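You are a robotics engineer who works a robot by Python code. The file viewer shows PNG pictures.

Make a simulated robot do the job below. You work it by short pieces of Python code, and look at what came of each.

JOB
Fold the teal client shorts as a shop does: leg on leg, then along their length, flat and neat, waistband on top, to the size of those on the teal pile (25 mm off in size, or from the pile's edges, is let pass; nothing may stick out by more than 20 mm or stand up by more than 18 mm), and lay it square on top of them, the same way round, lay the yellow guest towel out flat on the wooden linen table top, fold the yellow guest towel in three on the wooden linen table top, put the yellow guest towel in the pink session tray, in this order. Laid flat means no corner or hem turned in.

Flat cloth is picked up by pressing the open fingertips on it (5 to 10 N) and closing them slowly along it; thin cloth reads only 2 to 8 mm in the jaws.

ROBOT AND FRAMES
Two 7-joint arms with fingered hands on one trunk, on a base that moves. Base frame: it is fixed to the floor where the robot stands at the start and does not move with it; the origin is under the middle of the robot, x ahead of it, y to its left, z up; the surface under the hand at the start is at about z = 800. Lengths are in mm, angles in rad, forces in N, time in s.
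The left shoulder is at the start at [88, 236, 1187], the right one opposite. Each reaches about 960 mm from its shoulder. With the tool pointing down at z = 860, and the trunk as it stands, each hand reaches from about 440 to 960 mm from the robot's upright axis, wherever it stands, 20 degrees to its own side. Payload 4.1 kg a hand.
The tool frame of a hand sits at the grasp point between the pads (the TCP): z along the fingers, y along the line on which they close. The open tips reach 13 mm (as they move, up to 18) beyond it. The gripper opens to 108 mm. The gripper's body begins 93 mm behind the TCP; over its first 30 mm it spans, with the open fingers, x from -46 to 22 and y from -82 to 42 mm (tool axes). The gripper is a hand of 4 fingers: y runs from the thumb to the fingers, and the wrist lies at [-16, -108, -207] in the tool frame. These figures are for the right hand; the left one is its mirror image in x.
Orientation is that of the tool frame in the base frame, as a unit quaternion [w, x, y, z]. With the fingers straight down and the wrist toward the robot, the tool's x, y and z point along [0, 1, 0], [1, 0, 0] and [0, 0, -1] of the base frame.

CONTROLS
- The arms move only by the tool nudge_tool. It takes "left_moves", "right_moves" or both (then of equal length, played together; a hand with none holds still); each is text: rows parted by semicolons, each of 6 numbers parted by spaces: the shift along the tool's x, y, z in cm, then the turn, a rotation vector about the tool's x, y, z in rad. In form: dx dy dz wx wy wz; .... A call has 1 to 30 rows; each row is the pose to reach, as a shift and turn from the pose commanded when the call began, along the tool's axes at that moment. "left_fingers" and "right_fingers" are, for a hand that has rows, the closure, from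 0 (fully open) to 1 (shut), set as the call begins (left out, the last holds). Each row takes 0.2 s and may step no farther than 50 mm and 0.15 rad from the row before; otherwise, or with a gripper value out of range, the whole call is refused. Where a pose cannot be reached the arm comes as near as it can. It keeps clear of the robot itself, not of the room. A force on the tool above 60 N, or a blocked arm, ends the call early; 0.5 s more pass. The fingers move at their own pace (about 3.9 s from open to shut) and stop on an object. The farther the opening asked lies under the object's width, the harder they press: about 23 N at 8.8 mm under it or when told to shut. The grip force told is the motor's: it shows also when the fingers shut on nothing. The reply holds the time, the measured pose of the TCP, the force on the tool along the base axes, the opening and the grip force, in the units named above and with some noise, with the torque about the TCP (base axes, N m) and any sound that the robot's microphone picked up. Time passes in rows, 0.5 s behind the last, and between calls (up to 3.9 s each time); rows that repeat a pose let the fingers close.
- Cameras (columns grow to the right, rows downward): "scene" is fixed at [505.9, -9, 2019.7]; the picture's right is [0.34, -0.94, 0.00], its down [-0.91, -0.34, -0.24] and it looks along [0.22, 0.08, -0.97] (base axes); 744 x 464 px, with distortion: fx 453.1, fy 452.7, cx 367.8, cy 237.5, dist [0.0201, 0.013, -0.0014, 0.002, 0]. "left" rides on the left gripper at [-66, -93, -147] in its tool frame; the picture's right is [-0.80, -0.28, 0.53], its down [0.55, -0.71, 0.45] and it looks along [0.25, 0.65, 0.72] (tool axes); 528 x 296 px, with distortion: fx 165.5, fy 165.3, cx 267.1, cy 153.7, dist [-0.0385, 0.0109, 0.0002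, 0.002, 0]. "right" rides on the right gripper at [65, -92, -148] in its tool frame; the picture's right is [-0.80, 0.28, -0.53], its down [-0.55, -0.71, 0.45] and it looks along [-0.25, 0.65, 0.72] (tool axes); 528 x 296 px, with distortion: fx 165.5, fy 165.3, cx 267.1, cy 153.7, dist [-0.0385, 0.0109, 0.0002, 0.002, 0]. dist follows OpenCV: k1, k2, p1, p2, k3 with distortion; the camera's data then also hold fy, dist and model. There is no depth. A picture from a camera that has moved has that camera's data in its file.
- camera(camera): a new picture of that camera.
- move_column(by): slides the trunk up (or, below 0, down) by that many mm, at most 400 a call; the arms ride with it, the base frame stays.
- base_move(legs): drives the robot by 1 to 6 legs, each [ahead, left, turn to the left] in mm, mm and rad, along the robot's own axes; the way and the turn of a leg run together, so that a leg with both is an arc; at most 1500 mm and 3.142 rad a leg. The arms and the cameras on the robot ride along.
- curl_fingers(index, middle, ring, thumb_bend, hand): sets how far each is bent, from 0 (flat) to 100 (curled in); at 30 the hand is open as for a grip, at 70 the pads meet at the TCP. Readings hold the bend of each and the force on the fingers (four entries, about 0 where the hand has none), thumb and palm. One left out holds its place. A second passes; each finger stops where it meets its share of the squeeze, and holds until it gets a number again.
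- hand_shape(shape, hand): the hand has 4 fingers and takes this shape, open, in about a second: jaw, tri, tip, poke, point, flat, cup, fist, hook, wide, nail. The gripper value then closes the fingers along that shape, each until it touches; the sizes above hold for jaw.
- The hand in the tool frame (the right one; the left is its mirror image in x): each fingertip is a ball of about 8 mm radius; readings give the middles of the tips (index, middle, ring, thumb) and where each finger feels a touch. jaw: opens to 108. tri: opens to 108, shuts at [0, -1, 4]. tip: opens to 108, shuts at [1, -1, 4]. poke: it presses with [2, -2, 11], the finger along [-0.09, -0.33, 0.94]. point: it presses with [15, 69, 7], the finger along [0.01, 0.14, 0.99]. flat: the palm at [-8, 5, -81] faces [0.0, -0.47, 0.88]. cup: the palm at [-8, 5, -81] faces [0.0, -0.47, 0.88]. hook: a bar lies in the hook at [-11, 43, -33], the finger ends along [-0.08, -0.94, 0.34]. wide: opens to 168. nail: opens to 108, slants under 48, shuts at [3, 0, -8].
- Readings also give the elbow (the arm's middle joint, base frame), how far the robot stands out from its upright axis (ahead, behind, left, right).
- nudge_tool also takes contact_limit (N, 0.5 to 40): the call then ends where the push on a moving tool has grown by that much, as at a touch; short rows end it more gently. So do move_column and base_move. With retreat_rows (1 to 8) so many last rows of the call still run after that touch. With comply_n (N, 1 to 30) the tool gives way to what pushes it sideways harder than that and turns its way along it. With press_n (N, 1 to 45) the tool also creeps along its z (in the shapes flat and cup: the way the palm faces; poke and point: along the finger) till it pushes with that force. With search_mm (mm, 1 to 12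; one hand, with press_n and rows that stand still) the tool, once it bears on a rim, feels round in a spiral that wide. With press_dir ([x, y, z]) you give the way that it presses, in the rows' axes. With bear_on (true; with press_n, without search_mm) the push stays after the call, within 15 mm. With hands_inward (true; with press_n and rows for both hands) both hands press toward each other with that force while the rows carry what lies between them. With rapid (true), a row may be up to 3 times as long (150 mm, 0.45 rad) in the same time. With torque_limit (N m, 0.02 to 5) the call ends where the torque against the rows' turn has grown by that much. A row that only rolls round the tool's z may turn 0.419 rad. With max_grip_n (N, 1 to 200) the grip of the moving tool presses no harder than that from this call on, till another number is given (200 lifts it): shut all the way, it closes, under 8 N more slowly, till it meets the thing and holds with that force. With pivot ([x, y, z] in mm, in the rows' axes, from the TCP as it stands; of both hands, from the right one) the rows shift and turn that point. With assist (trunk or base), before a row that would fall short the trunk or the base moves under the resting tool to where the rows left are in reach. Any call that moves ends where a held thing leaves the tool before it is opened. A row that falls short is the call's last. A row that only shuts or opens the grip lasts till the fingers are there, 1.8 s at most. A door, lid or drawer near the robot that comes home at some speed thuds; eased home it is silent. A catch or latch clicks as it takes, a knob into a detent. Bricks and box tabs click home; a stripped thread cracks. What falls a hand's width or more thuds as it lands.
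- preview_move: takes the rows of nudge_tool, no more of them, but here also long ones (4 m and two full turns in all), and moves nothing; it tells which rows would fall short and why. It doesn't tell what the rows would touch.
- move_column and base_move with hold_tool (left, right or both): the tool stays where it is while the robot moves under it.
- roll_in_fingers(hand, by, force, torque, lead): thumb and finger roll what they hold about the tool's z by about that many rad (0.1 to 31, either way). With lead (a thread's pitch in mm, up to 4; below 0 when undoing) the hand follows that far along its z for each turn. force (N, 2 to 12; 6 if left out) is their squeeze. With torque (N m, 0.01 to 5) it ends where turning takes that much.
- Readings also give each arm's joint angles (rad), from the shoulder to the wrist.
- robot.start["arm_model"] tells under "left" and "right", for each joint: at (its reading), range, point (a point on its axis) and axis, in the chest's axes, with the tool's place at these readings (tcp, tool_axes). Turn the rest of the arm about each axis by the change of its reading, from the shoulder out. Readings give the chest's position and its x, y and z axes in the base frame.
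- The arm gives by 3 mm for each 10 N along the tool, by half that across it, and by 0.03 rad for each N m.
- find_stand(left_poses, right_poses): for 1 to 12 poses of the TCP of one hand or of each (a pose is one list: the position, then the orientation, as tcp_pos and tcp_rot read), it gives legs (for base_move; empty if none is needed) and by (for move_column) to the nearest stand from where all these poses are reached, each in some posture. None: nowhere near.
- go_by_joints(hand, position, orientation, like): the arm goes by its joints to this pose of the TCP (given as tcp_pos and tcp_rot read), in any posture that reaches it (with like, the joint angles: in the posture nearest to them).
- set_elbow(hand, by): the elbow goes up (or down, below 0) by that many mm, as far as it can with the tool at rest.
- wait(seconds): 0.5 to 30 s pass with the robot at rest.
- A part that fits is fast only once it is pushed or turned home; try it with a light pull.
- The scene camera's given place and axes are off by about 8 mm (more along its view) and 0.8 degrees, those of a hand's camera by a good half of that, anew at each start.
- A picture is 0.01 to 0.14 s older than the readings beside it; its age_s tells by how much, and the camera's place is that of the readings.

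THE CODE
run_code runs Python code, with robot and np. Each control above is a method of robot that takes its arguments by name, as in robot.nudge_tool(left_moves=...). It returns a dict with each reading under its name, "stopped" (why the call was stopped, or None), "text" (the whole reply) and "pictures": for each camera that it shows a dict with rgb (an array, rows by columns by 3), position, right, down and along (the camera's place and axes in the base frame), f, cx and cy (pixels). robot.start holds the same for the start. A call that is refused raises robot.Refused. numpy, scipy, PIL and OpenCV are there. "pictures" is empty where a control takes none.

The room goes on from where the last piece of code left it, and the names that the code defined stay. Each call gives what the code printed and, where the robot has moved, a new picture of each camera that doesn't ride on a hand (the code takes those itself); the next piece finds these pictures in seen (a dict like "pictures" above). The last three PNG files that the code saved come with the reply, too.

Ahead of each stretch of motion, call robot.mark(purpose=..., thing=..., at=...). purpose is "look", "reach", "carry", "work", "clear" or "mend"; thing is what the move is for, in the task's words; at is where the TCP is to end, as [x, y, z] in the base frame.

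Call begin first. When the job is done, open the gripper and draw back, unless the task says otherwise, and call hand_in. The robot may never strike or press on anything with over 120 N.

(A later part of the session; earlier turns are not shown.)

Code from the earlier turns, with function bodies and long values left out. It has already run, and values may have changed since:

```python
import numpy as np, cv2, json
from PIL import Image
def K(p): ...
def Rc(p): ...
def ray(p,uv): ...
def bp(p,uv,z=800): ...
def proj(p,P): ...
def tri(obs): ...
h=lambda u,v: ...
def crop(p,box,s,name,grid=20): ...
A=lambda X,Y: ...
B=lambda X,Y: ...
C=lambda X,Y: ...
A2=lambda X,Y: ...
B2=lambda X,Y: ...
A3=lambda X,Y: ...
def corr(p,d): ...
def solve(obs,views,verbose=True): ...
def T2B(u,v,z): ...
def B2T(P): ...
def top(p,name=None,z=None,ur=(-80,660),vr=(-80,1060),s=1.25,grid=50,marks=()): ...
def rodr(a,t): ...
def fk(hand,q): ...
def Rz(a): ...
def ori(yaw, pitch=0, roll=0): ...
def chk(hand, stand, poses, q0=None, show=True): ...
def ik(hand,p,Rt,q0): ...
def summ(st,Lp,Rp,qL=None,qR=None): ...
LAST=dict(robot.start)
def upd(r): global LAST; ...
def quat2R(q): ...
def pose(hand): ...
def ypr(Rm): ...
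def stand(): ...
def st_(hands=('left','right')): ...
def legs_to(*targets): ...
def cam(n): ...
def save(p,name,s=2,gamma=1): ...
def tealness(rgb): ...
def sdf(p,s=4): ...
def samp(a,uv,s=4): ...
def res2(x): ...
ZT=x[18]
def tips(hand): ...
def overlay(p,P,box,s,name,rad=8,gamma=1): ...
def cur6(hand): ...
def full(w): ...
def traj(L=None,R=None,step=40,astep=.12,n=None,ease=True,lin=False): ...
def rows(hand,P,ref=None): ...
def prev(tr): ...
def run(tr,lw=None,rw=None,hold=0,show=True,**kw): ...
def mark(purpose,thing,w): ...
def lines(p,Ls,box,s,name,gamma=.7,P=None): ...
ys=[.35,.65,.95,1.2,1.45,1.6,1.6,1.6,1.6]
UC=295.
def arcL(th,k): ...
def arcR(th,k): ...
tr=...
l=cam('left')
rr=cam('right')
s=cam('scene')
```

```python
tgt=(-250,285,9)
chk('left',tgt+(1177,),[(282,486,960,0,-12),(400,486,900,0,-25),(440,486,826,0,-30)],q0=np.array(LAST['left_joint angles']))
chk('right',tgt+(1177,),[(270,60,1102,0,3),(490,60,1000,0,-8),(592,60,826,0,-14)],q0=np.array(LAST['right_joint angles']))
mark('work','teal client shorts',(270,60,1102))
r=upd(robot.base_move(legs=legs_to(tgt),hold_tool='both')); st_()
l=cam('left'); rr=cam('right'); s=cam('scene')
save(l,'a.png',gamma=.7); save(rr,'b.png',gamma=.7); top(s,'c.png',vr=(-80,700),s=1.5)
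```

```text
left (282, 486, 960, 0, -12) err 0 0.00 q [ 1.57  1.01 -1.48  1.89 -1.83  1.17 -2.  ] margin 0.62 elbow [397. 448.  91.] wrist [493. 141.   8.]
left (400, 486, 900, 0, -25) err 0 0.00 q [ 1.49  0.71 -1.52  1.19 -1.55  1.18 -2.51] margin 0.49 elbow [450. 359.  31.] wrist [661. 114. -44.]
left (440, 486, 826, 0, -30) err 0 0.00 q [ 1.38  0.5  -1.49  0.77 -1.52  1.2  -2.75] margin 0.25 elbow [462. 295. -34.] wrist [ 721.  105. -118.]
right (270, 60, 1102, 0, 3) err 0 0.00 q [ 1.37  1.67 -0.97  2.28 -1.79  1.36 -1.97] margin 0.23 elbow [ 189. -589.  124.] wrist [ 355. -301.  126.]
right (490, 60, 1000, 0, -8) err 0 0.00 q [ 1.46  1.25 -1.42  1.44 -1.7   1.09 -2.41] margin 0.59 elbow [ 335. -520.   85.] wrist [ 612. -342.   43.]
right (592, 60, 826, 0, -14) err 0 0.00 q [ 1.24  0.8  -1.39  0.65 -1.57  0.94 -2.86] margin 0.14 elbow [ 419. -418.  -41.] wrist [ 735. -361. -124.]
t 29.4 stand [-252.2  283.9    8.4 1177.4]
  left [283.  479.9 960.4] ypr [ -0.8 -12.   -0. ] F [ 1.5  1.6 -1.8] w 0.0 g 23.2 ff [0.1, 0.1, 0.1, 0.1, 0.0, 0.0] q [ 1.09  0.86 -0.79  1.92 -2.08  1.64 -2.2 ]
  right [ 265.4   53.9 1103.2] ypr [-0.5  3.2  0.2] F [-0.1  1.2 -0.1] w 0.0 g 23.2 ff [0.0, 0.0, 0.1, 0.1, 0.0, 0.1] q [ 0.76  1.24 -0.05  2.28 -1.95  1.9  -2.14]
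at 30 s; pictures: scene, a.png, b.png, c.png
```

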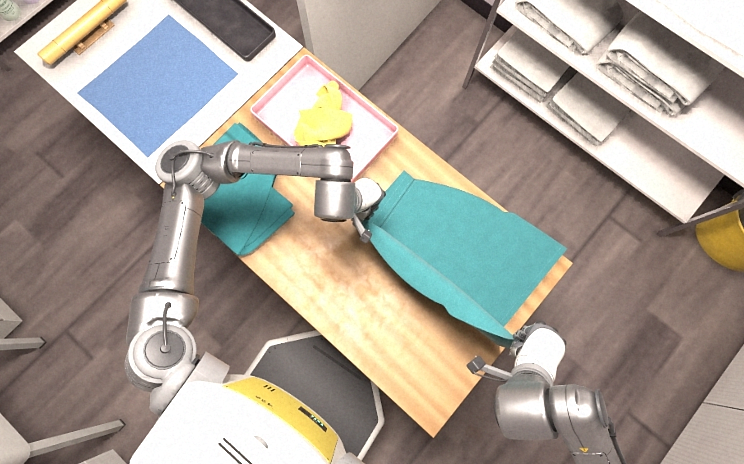

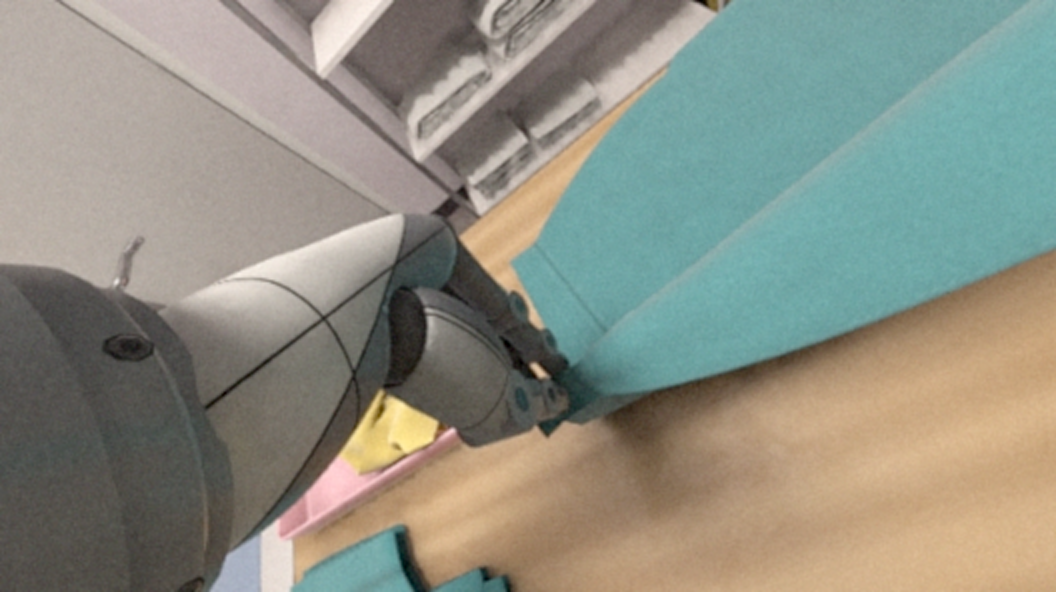

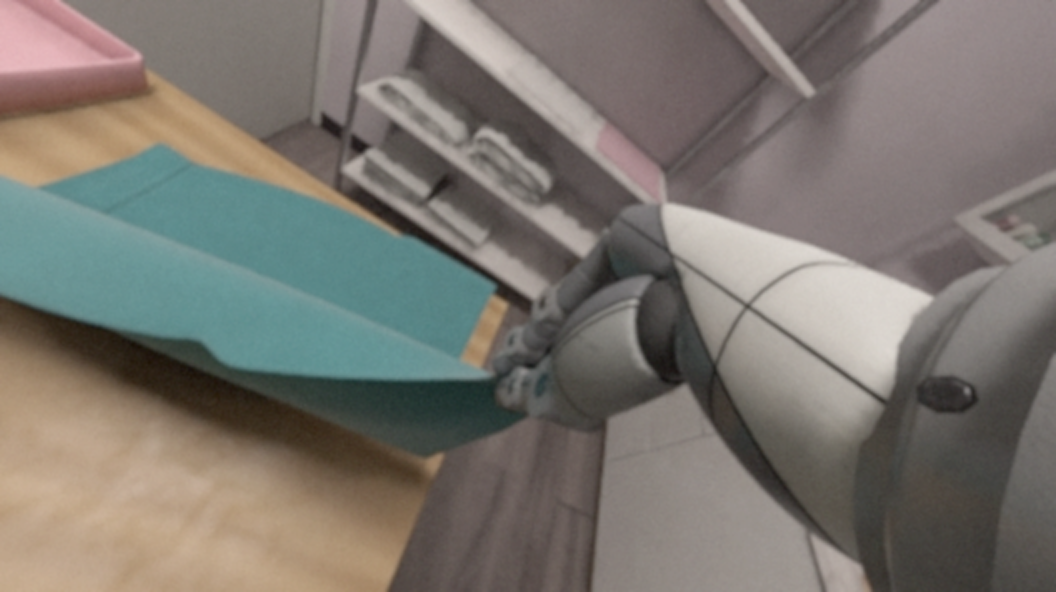

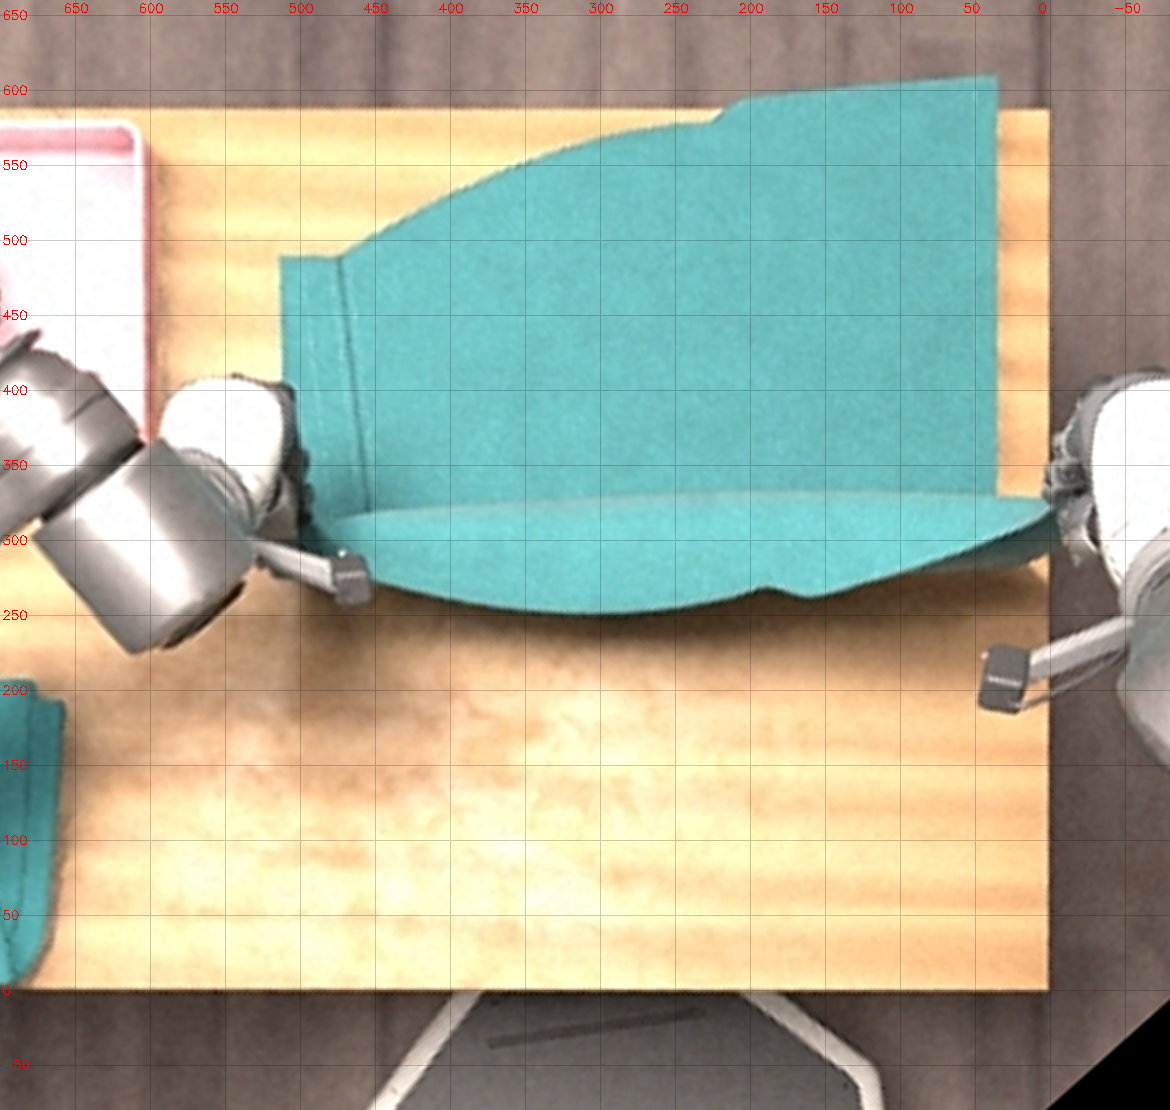

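```python
Lw=[arcL(110,.965)+(2,-18),arcL(140,.94)+(3,-25),(432,486.5,836,3,-30)]
Rw=[arcR(110,.965)+(0,-3),arcR(140,.93)+(-2,-9),(580,61,846,-3,-14)]
tr=traj(Lw,Rw,step=30); p=prev(tr)
if 'every row is in reach' in p['text']:
    mark('work','teal client shorts',Rw[-1]); r=run(tr)
    l=cam('left'); rr=cam('right'); s=cam('scene')
    save(l,'a.png',gamma=.7); save(rr,'b.png',gamma=.7); top(s,'c.png',ur=(200,680),vr=(-80,620),s=2,grid=20)
```

```text
19 rows; every row is in reach
left fingertips at the last pose, as now bent (base frame): [[925.0, 46.0, 830.0], [933.0, 64.0, 830.0], [936.0, 80.0, 835.0], [915.0, 58.0, 841.0]]
right fingertips at the last pose, as now bent (base frame): [[922.0, -388.0, 842.0], [917.0, -403.0, 839.0], [907.0, -421.0, 846.0], [907.0, -390.0, 845.0]]
t 35.0 stand [-252.2  283.9    8.4 1176.7]
  left [432.8 487.1 836.1] ypr [  3.  -29.7  -0.1] F [ 0.9  0.7 -1.8] w 0.0 g 23.0 ff [0.0, 0.1, 0.0, 0.0, 0.0, 0.0] q [ 1.18  0.49 -0.91  0.91 -2.03  1.47 -2.69]
  right [580.2  61.8 846.3] ypr [ -3.  -14.    0.1] F [-0.7 -0.1 -0.8] w 0.0 g 22.7 ff [0.0, 0.0, 0.1, 0.0, 0.0, 0.1] q [ 1.03  0.74 -0.62  0.83 -2.22  1.26 -2.8 ]
at 36 s; pictures: scene, a.png, b.png, c.png
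```

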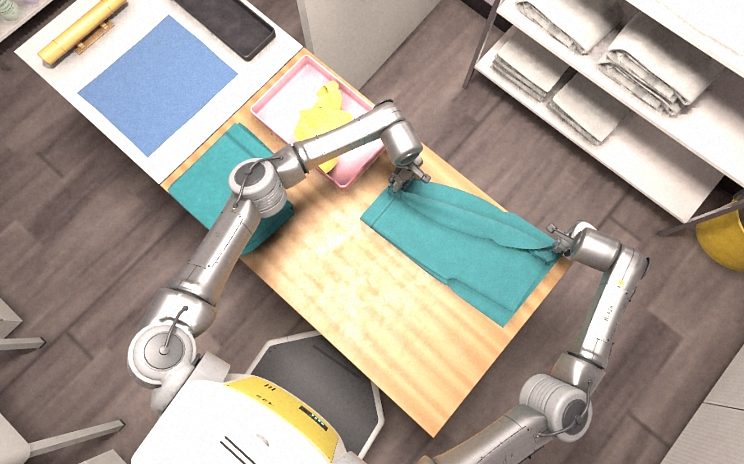

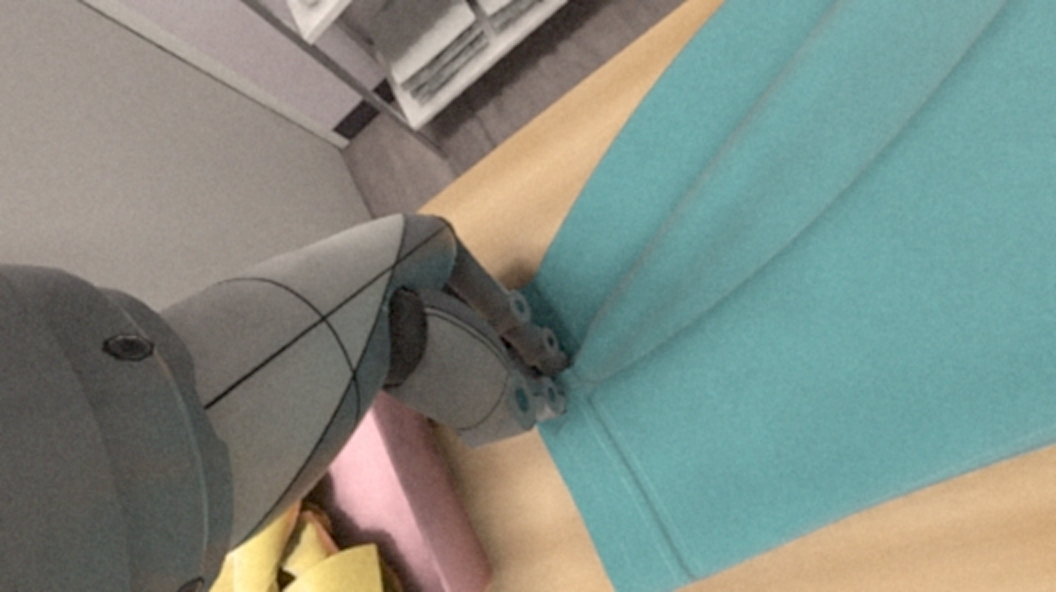

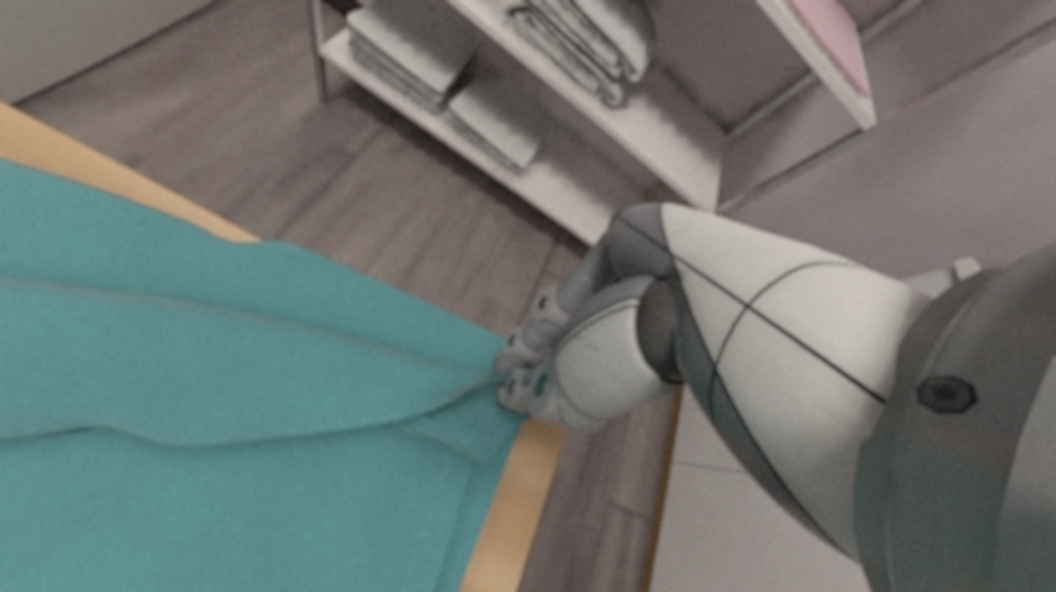

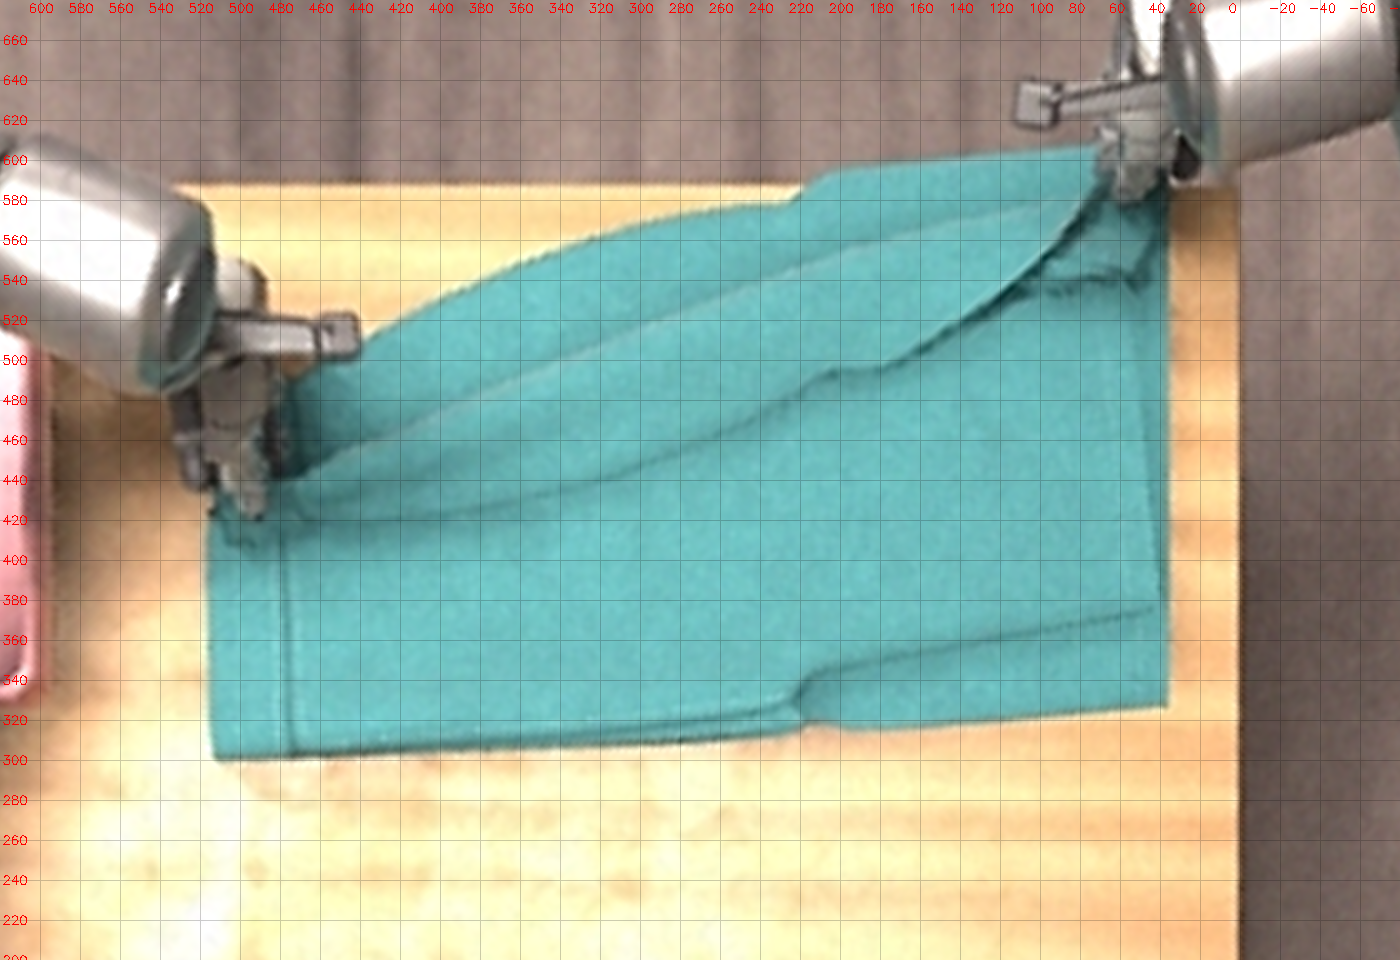

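```python
def enh(p,box,s,name,lo=1,hi=99):
    x0,y0,x1,y1=box; a=p['rgb'][y0:y1,x0:x1].astype(np.float32)
    a=cv2.GaussianBlur(a,(0,0),.6); g=a.mean(-1); l_,h_=np.percentile(g,[lo,hi]); a=np.clip((a-l_*.8)/(h_*1.1-l_*.8),0,1)*255
    Image.fromarray(cv2.resize(a.astype(np.uint8),None,fx=s,fy=s,interpolation=cv2.INTER_CUBIC)).save(name)
def avg(n,k=4):
    ps=[cam(n) for _ in range(k)]; p=dict(ps[0]); p['rgb']=np.mean([q['rgb'].astype(np.float32) for q in ps],0).round().astype(np.uint8); return p
rr=avg('right'); l=avg('left'); s=avg('scene')
enh(rr,(120,130,300,296),6,'a.png'); enh(l,(230,100,400,296),5,'b.png'); enh(s,(470,200,600,335),8,'c.png')
```

```text
at 36 s; pictures: a.png, b.png, c.png
```

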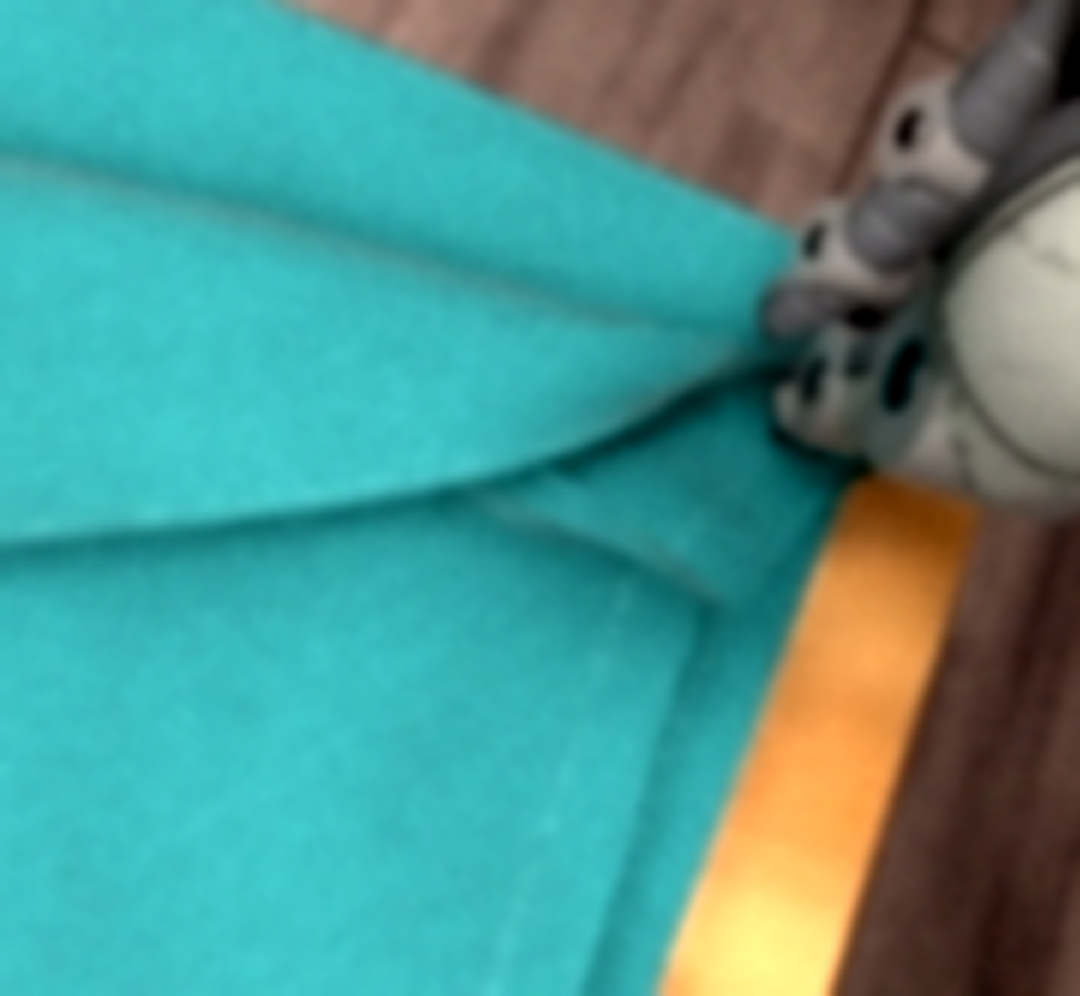

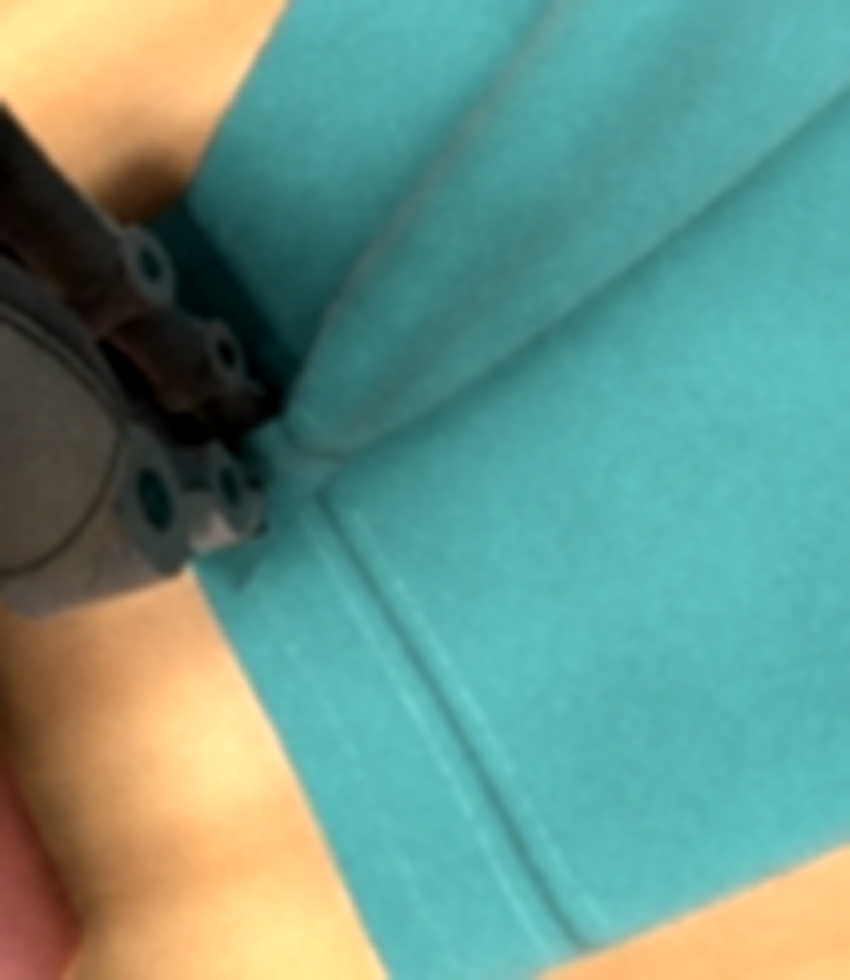

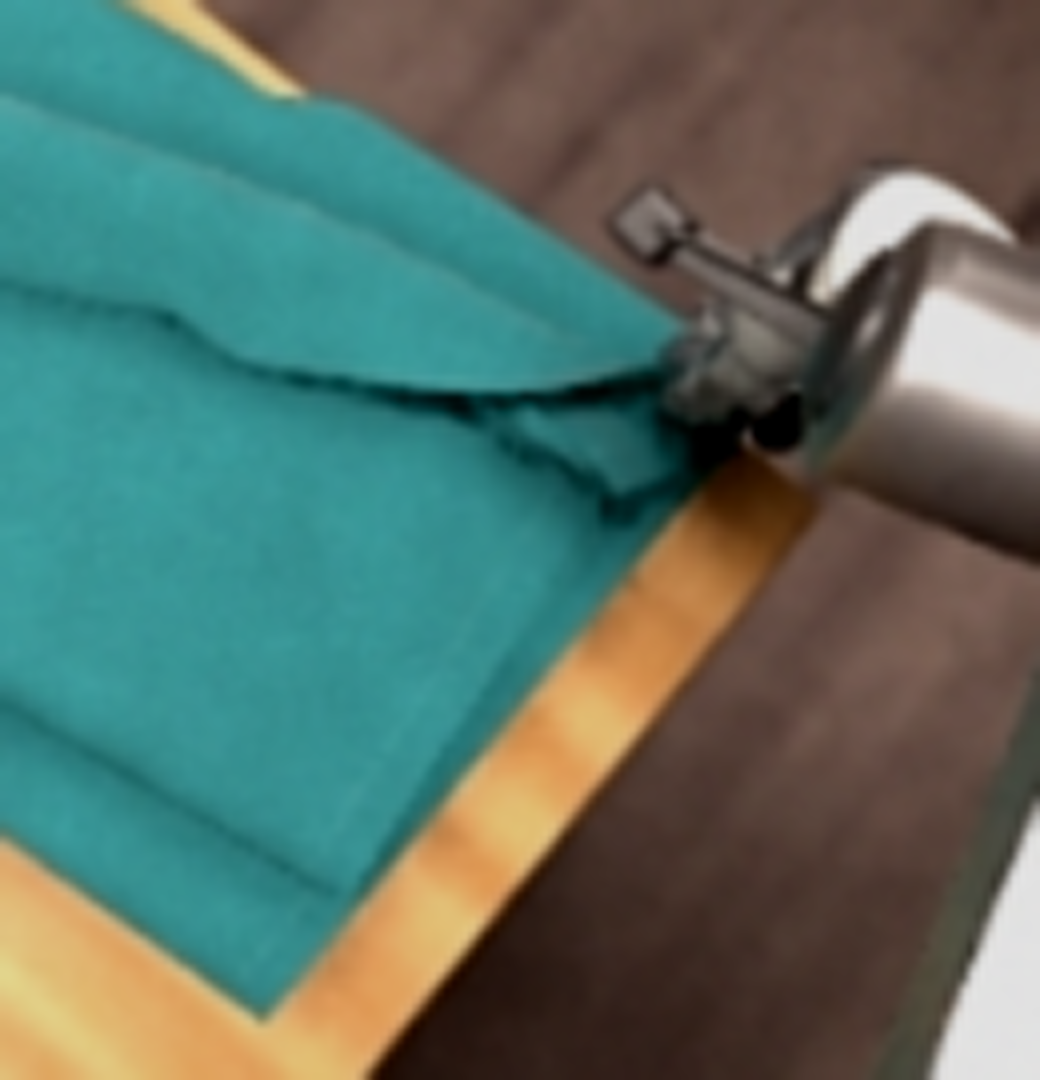

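```python
def topE(p,name,z=None,**kw):
    q=dict(p); a=cv2.GaussianBlur(p['rgb'].astype(np.float32),(0,0),.5); m=tealness(p['rgb'])>.2
    g=a.mean(-1); mu=np.median(g[m]); q['rgb']=np.clip((a-a[m].mean(0))*3.2*128/mu+[70,140,140],0,255).astype(np.uint8)
    return top(q,name,z=z,**kw)
topE(s,'a.png',ur=(280,640),vr=(0,540),s=2.4,grid=20)
topE(rr,'b.png',ur=(280,640),vr=(0,540),s=2.4,grid=20)
topE(l,'c.png',ur=(280,640),vr=(0,540),s=2.4,grid=20)
```

```text
at 36 s; pictures: a.png, b.png, c.png
```

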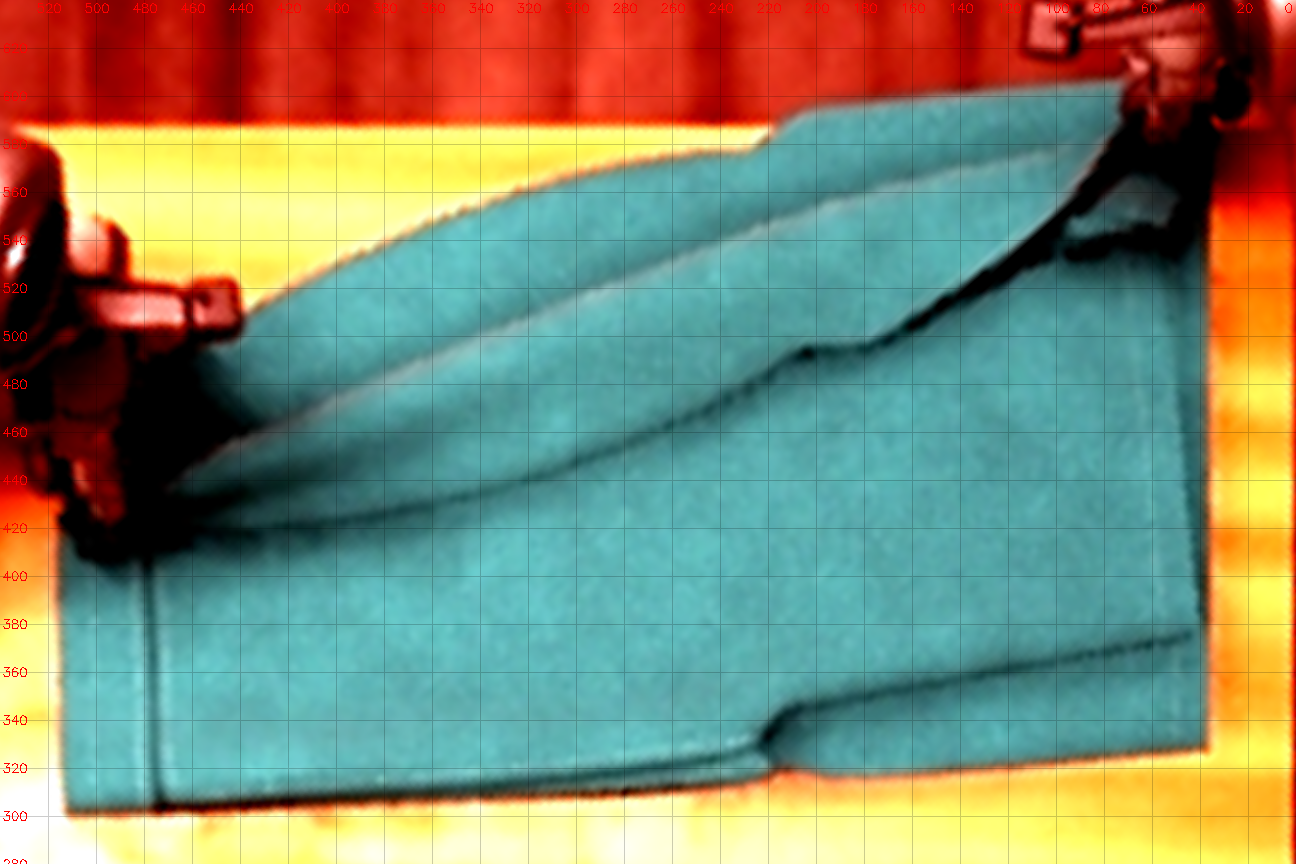

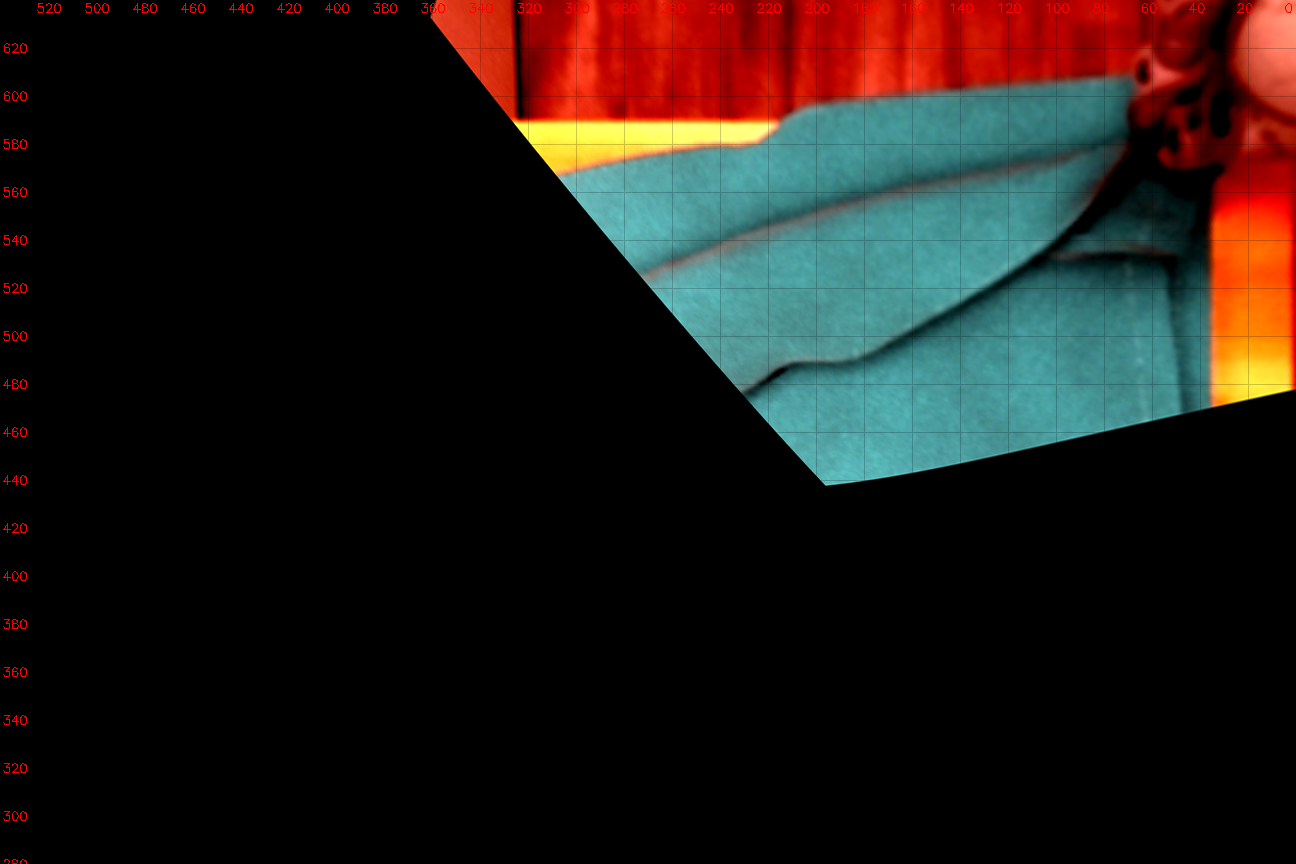

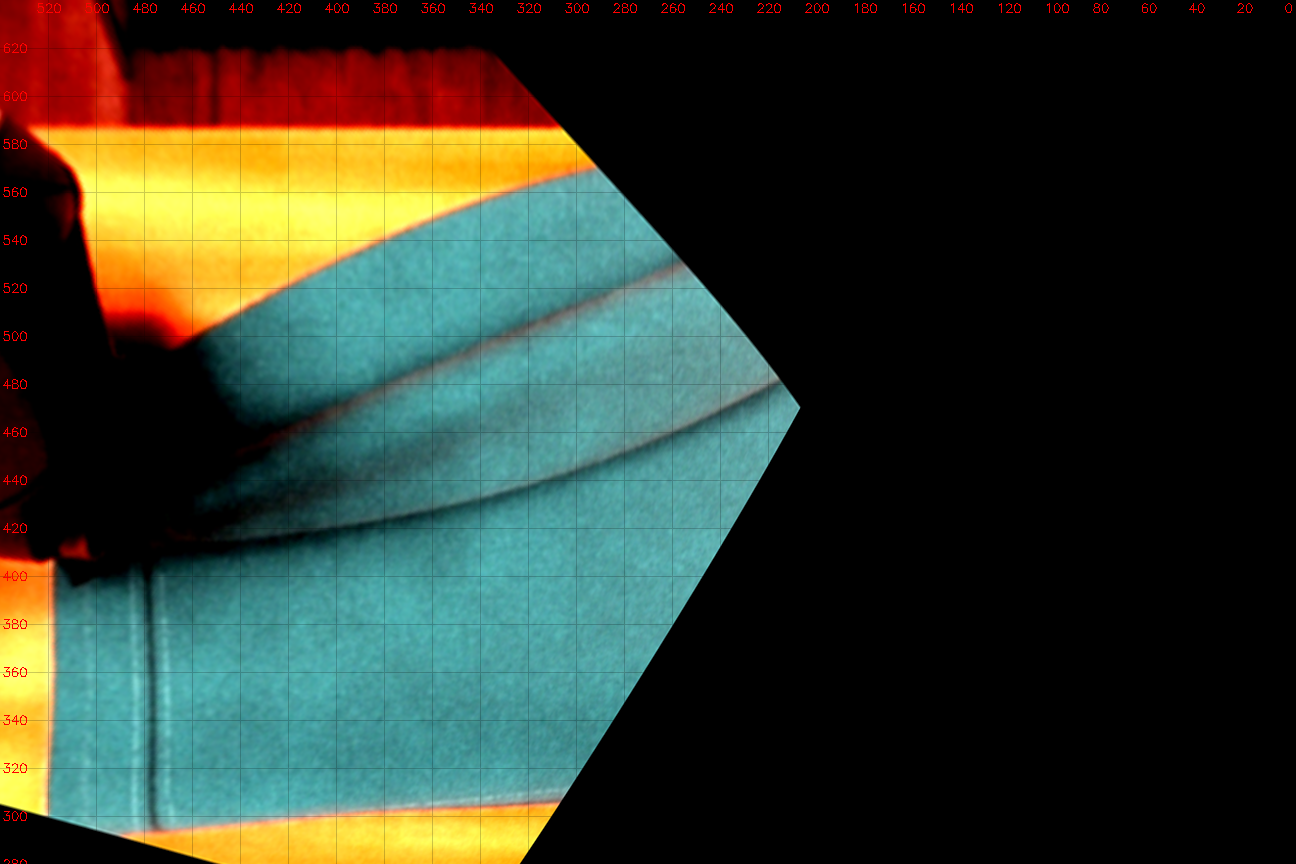

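```python
Lw=[arcL(140,.94)+(3,-25),arcL(112,.95)+(2,-18),(291,487,958,0,-12)]
Rw=[arcR(140,.93)+(-2,-9),arcR(112,.955)+(0,-8),(300,61,1098,0,-8)]
tr=traj(Lw,Rw,step=35); p=prev(tr)
if 'every row is in reach' in p['text']:
    mark('mend','teal client shorts',Rw[-1]); r=run(tr)
    l=avg('left'); rr=avg('right'); s=avg('scene')
    save(l,'a.png',gamma=.7); save(rr,'b.png',gamma=.7); top(s,'c.png',ur=(200,680),vr=(-80,620),s=2,grid=20)
```

```text
15 rows; every row is in reach
left fingertips at the last pose, as now bent (base frame): [[794.0, 94.0, 953.0], [803.0, 112.0, 954.0], [805.0, 129.0, 958.0], [782.0, 109.0, 959.0]]
right fingertips at the last pose, as now bent (base frame): [[659.0, -289.0, 1093.0], [655.0, -306.0, 1091.0], [646.0, -324.0, 1097.0], [644.0, -293.0, 1095.0]]
t 39.3 stand [-252.2  283.9    8.4 1178. ]
  left [291.2 487.  958.6] ypr [  0.  -12.3   0.2] F [ 0.1 -0.1 -1.4] w 0.0 g 22.4 ff [0.0, 0.0, 0.0, 0.0, 0.0, 0.0] q [ 1.09  0.86 -0.8   1.89 -2.07  1.62 -2.22]
  right [ 300.    60.8 1097.9] ypr [-0.1 -8.2  0.1] F [-0.5  0.4 -0.2] w 0.0 g 23.2 ff [0.0, 0.1, 0.2, 0.0, 0.1, 0.0] q [ 0.98  1.33 -0.41  2.04 -1.8   1.76 -2.18]
at 41 s; pictures: scene, a.png, b.png, c.png
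```

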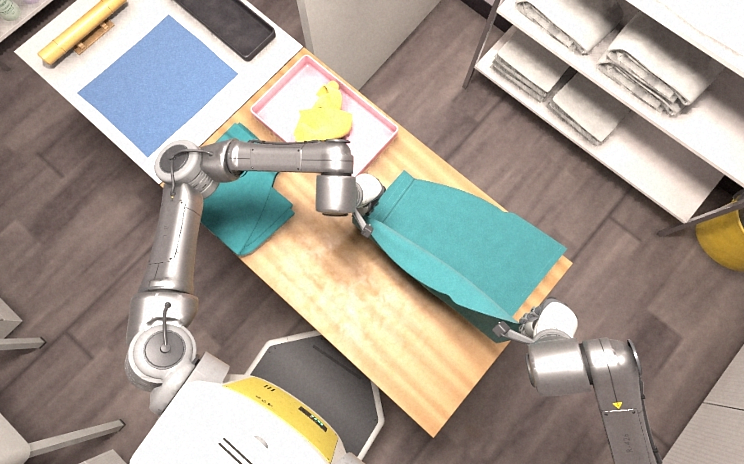

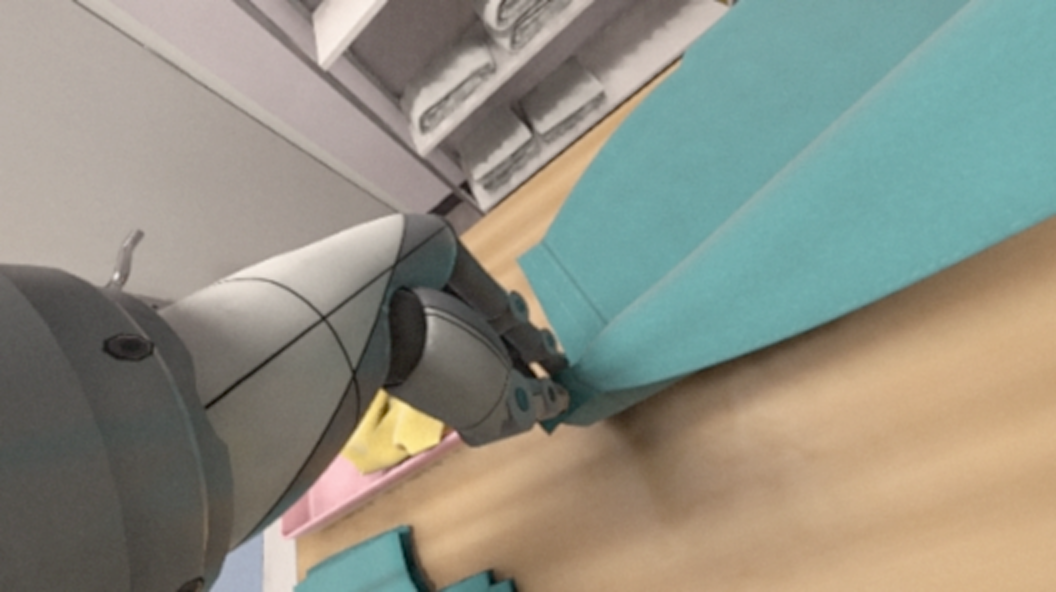

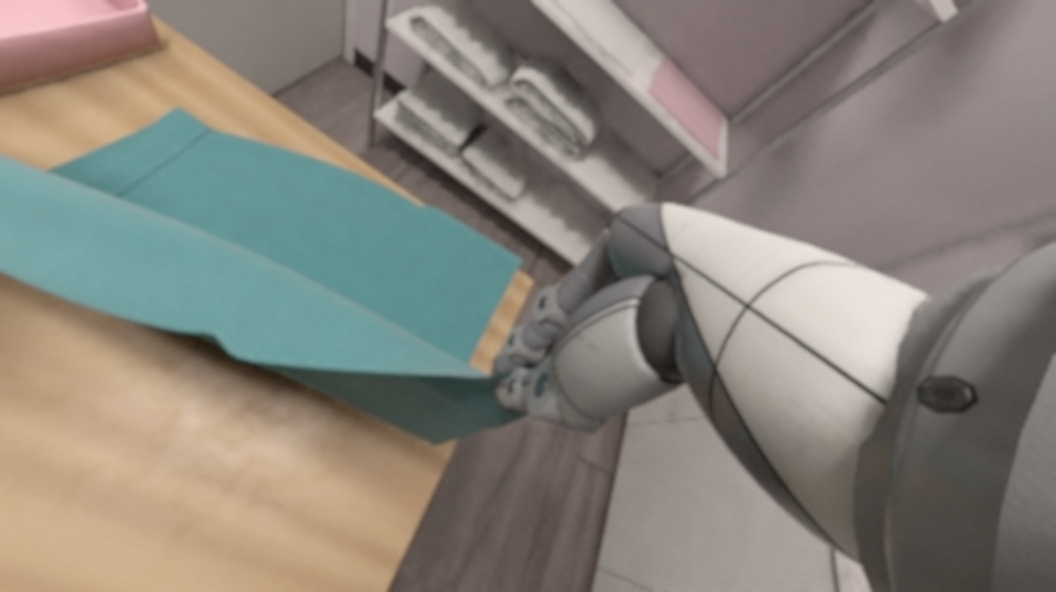

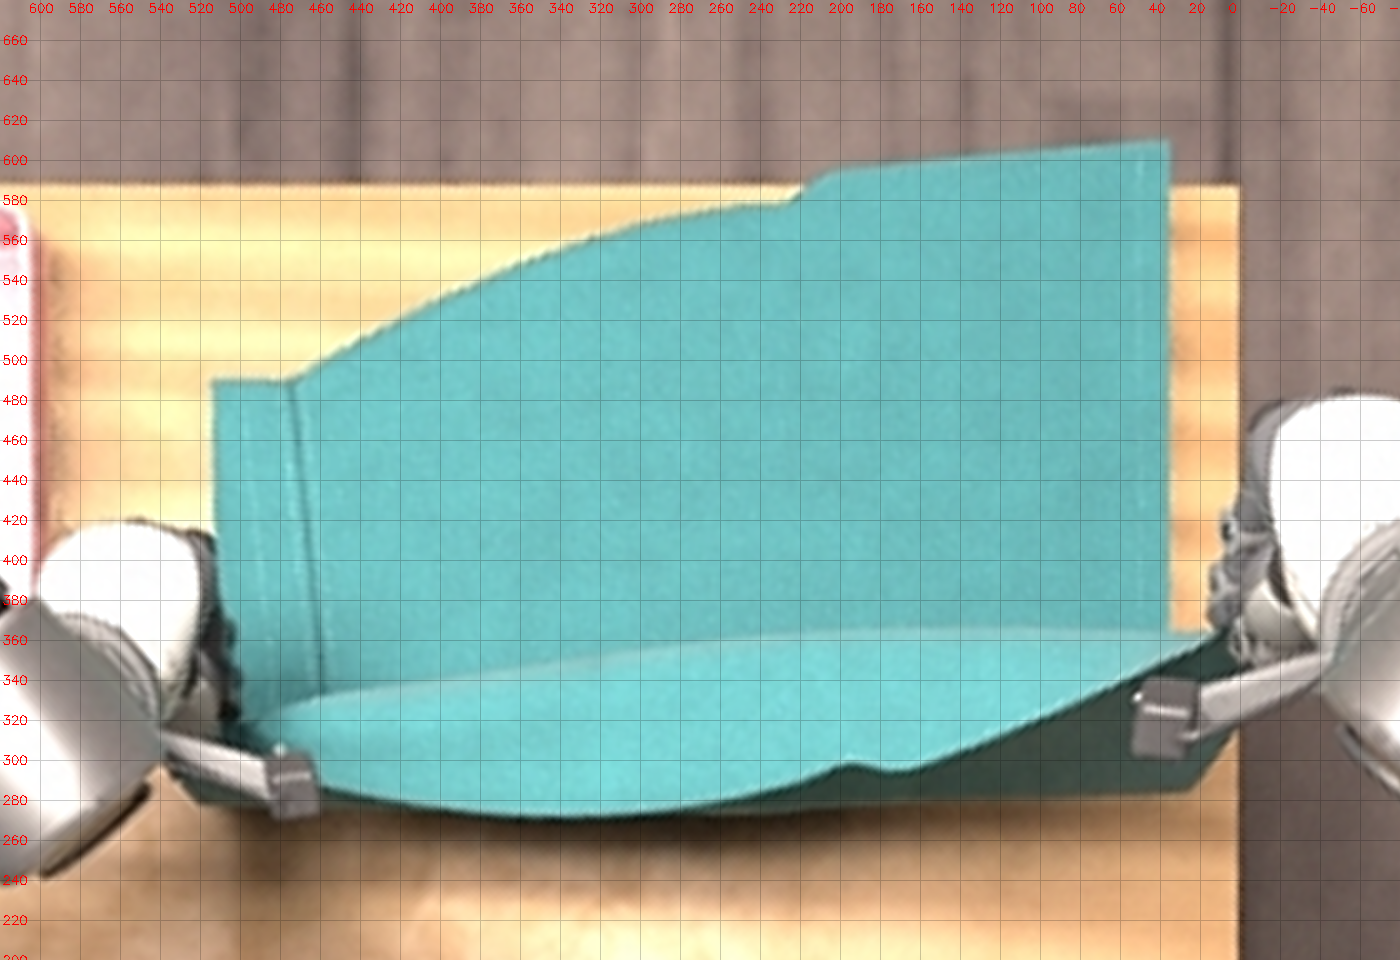

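```python
def triT(*o):
    X,e=tri([(p,np.array(uv,float)) for p,uv in o]); return B2T(X).round(1),[x.tolist() for x in e]
def topuv(p,u,v,z=None): return proj(p,T2B(u,v,ZT+3 if z is None else z))[0]
print(triT((s,topuv(s,285,24)),(rr,h(437,443))))
print('notch',triT((s,topuv(s,299,195)),(rr,h(213,336))))
```

```text
(array([282.9,  25.8, 815.9]), [[0.2, 0.2], [-0.2, -0.1]])
notch (array([ 256. ,  209.9, 1023.3]), [[0.0, -0.1], [-0.1, 0.2]])
at 41 s; pictures: none, as the robot has not moved
```

```python
Lw=[(312,487,952,1,-15),(350,487,917,2,-21),(392,487,874,3,-27),(430,487,830,3,-32)]
Rw=[(338,61,1086,0,-9),(420,60,1004,-1,-11),(505,59,919,-2,-13),(578,58,838,-3,-15)]
tr=traj(Lw,Rw,step=25); p=prev(tr)
if 'every row is in reach' in p['text']:
    mark('work','teal client shorts',Rw[-1]); r=run(tr)
    l=avg('left'); rr=avg('right'); s=avg('scene')
    save(l,'a.png',gamma=.7); save(rr,'b.png',gamma=.7); top(s,'c.png',ur=(200,680),vr=(-80,620),s=2,grid=20)
```

```text
20 rows; every row is in reach
left fingertips at the last pose, as now bent (base frame): [[923.0, 46.0, 825.0], [930.0, 65.0, 824.0], [934.0, 80.0, 829.0], [912.0, 59.0, 835.0]]
right fingertips at the last pose, as now bent (base frame): [[919.0, -389.0, 835.0], [914.0, -406.0, 832.0], [905.0, -423.0, 839.0], [904.0, -393.0, 838.0]]
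t 45.7 stand [-252.2  283.9    8.4 1178.3]
  left [430.5 487.1 830.1] ypr [  3.1 -31.4  -0.1] F [ 1.  -1.2 -0.7] w 0.0 g 23.2 ff [0.0, 0.0, 0.0, 0.0, 0.1, 0.0] q [ 1.18  0.48 -0.92  0.87 -2.02  1.48 -2.7 ]
  right [579.2  59.2 839.4] ypr [ -2.8 -14.7   0. ] F [-0.4 -0.7 -0.2] w 0.0 g 23.8 ff [0.0, 0.0, 0.0, 0.0, 0.0, 0.1] q [ 1.04  0.75 -0.68  0.8  -2.18  1.23 -2.8 ]
at 46 s; pictures: scene, a.png, b.png, c.png
```

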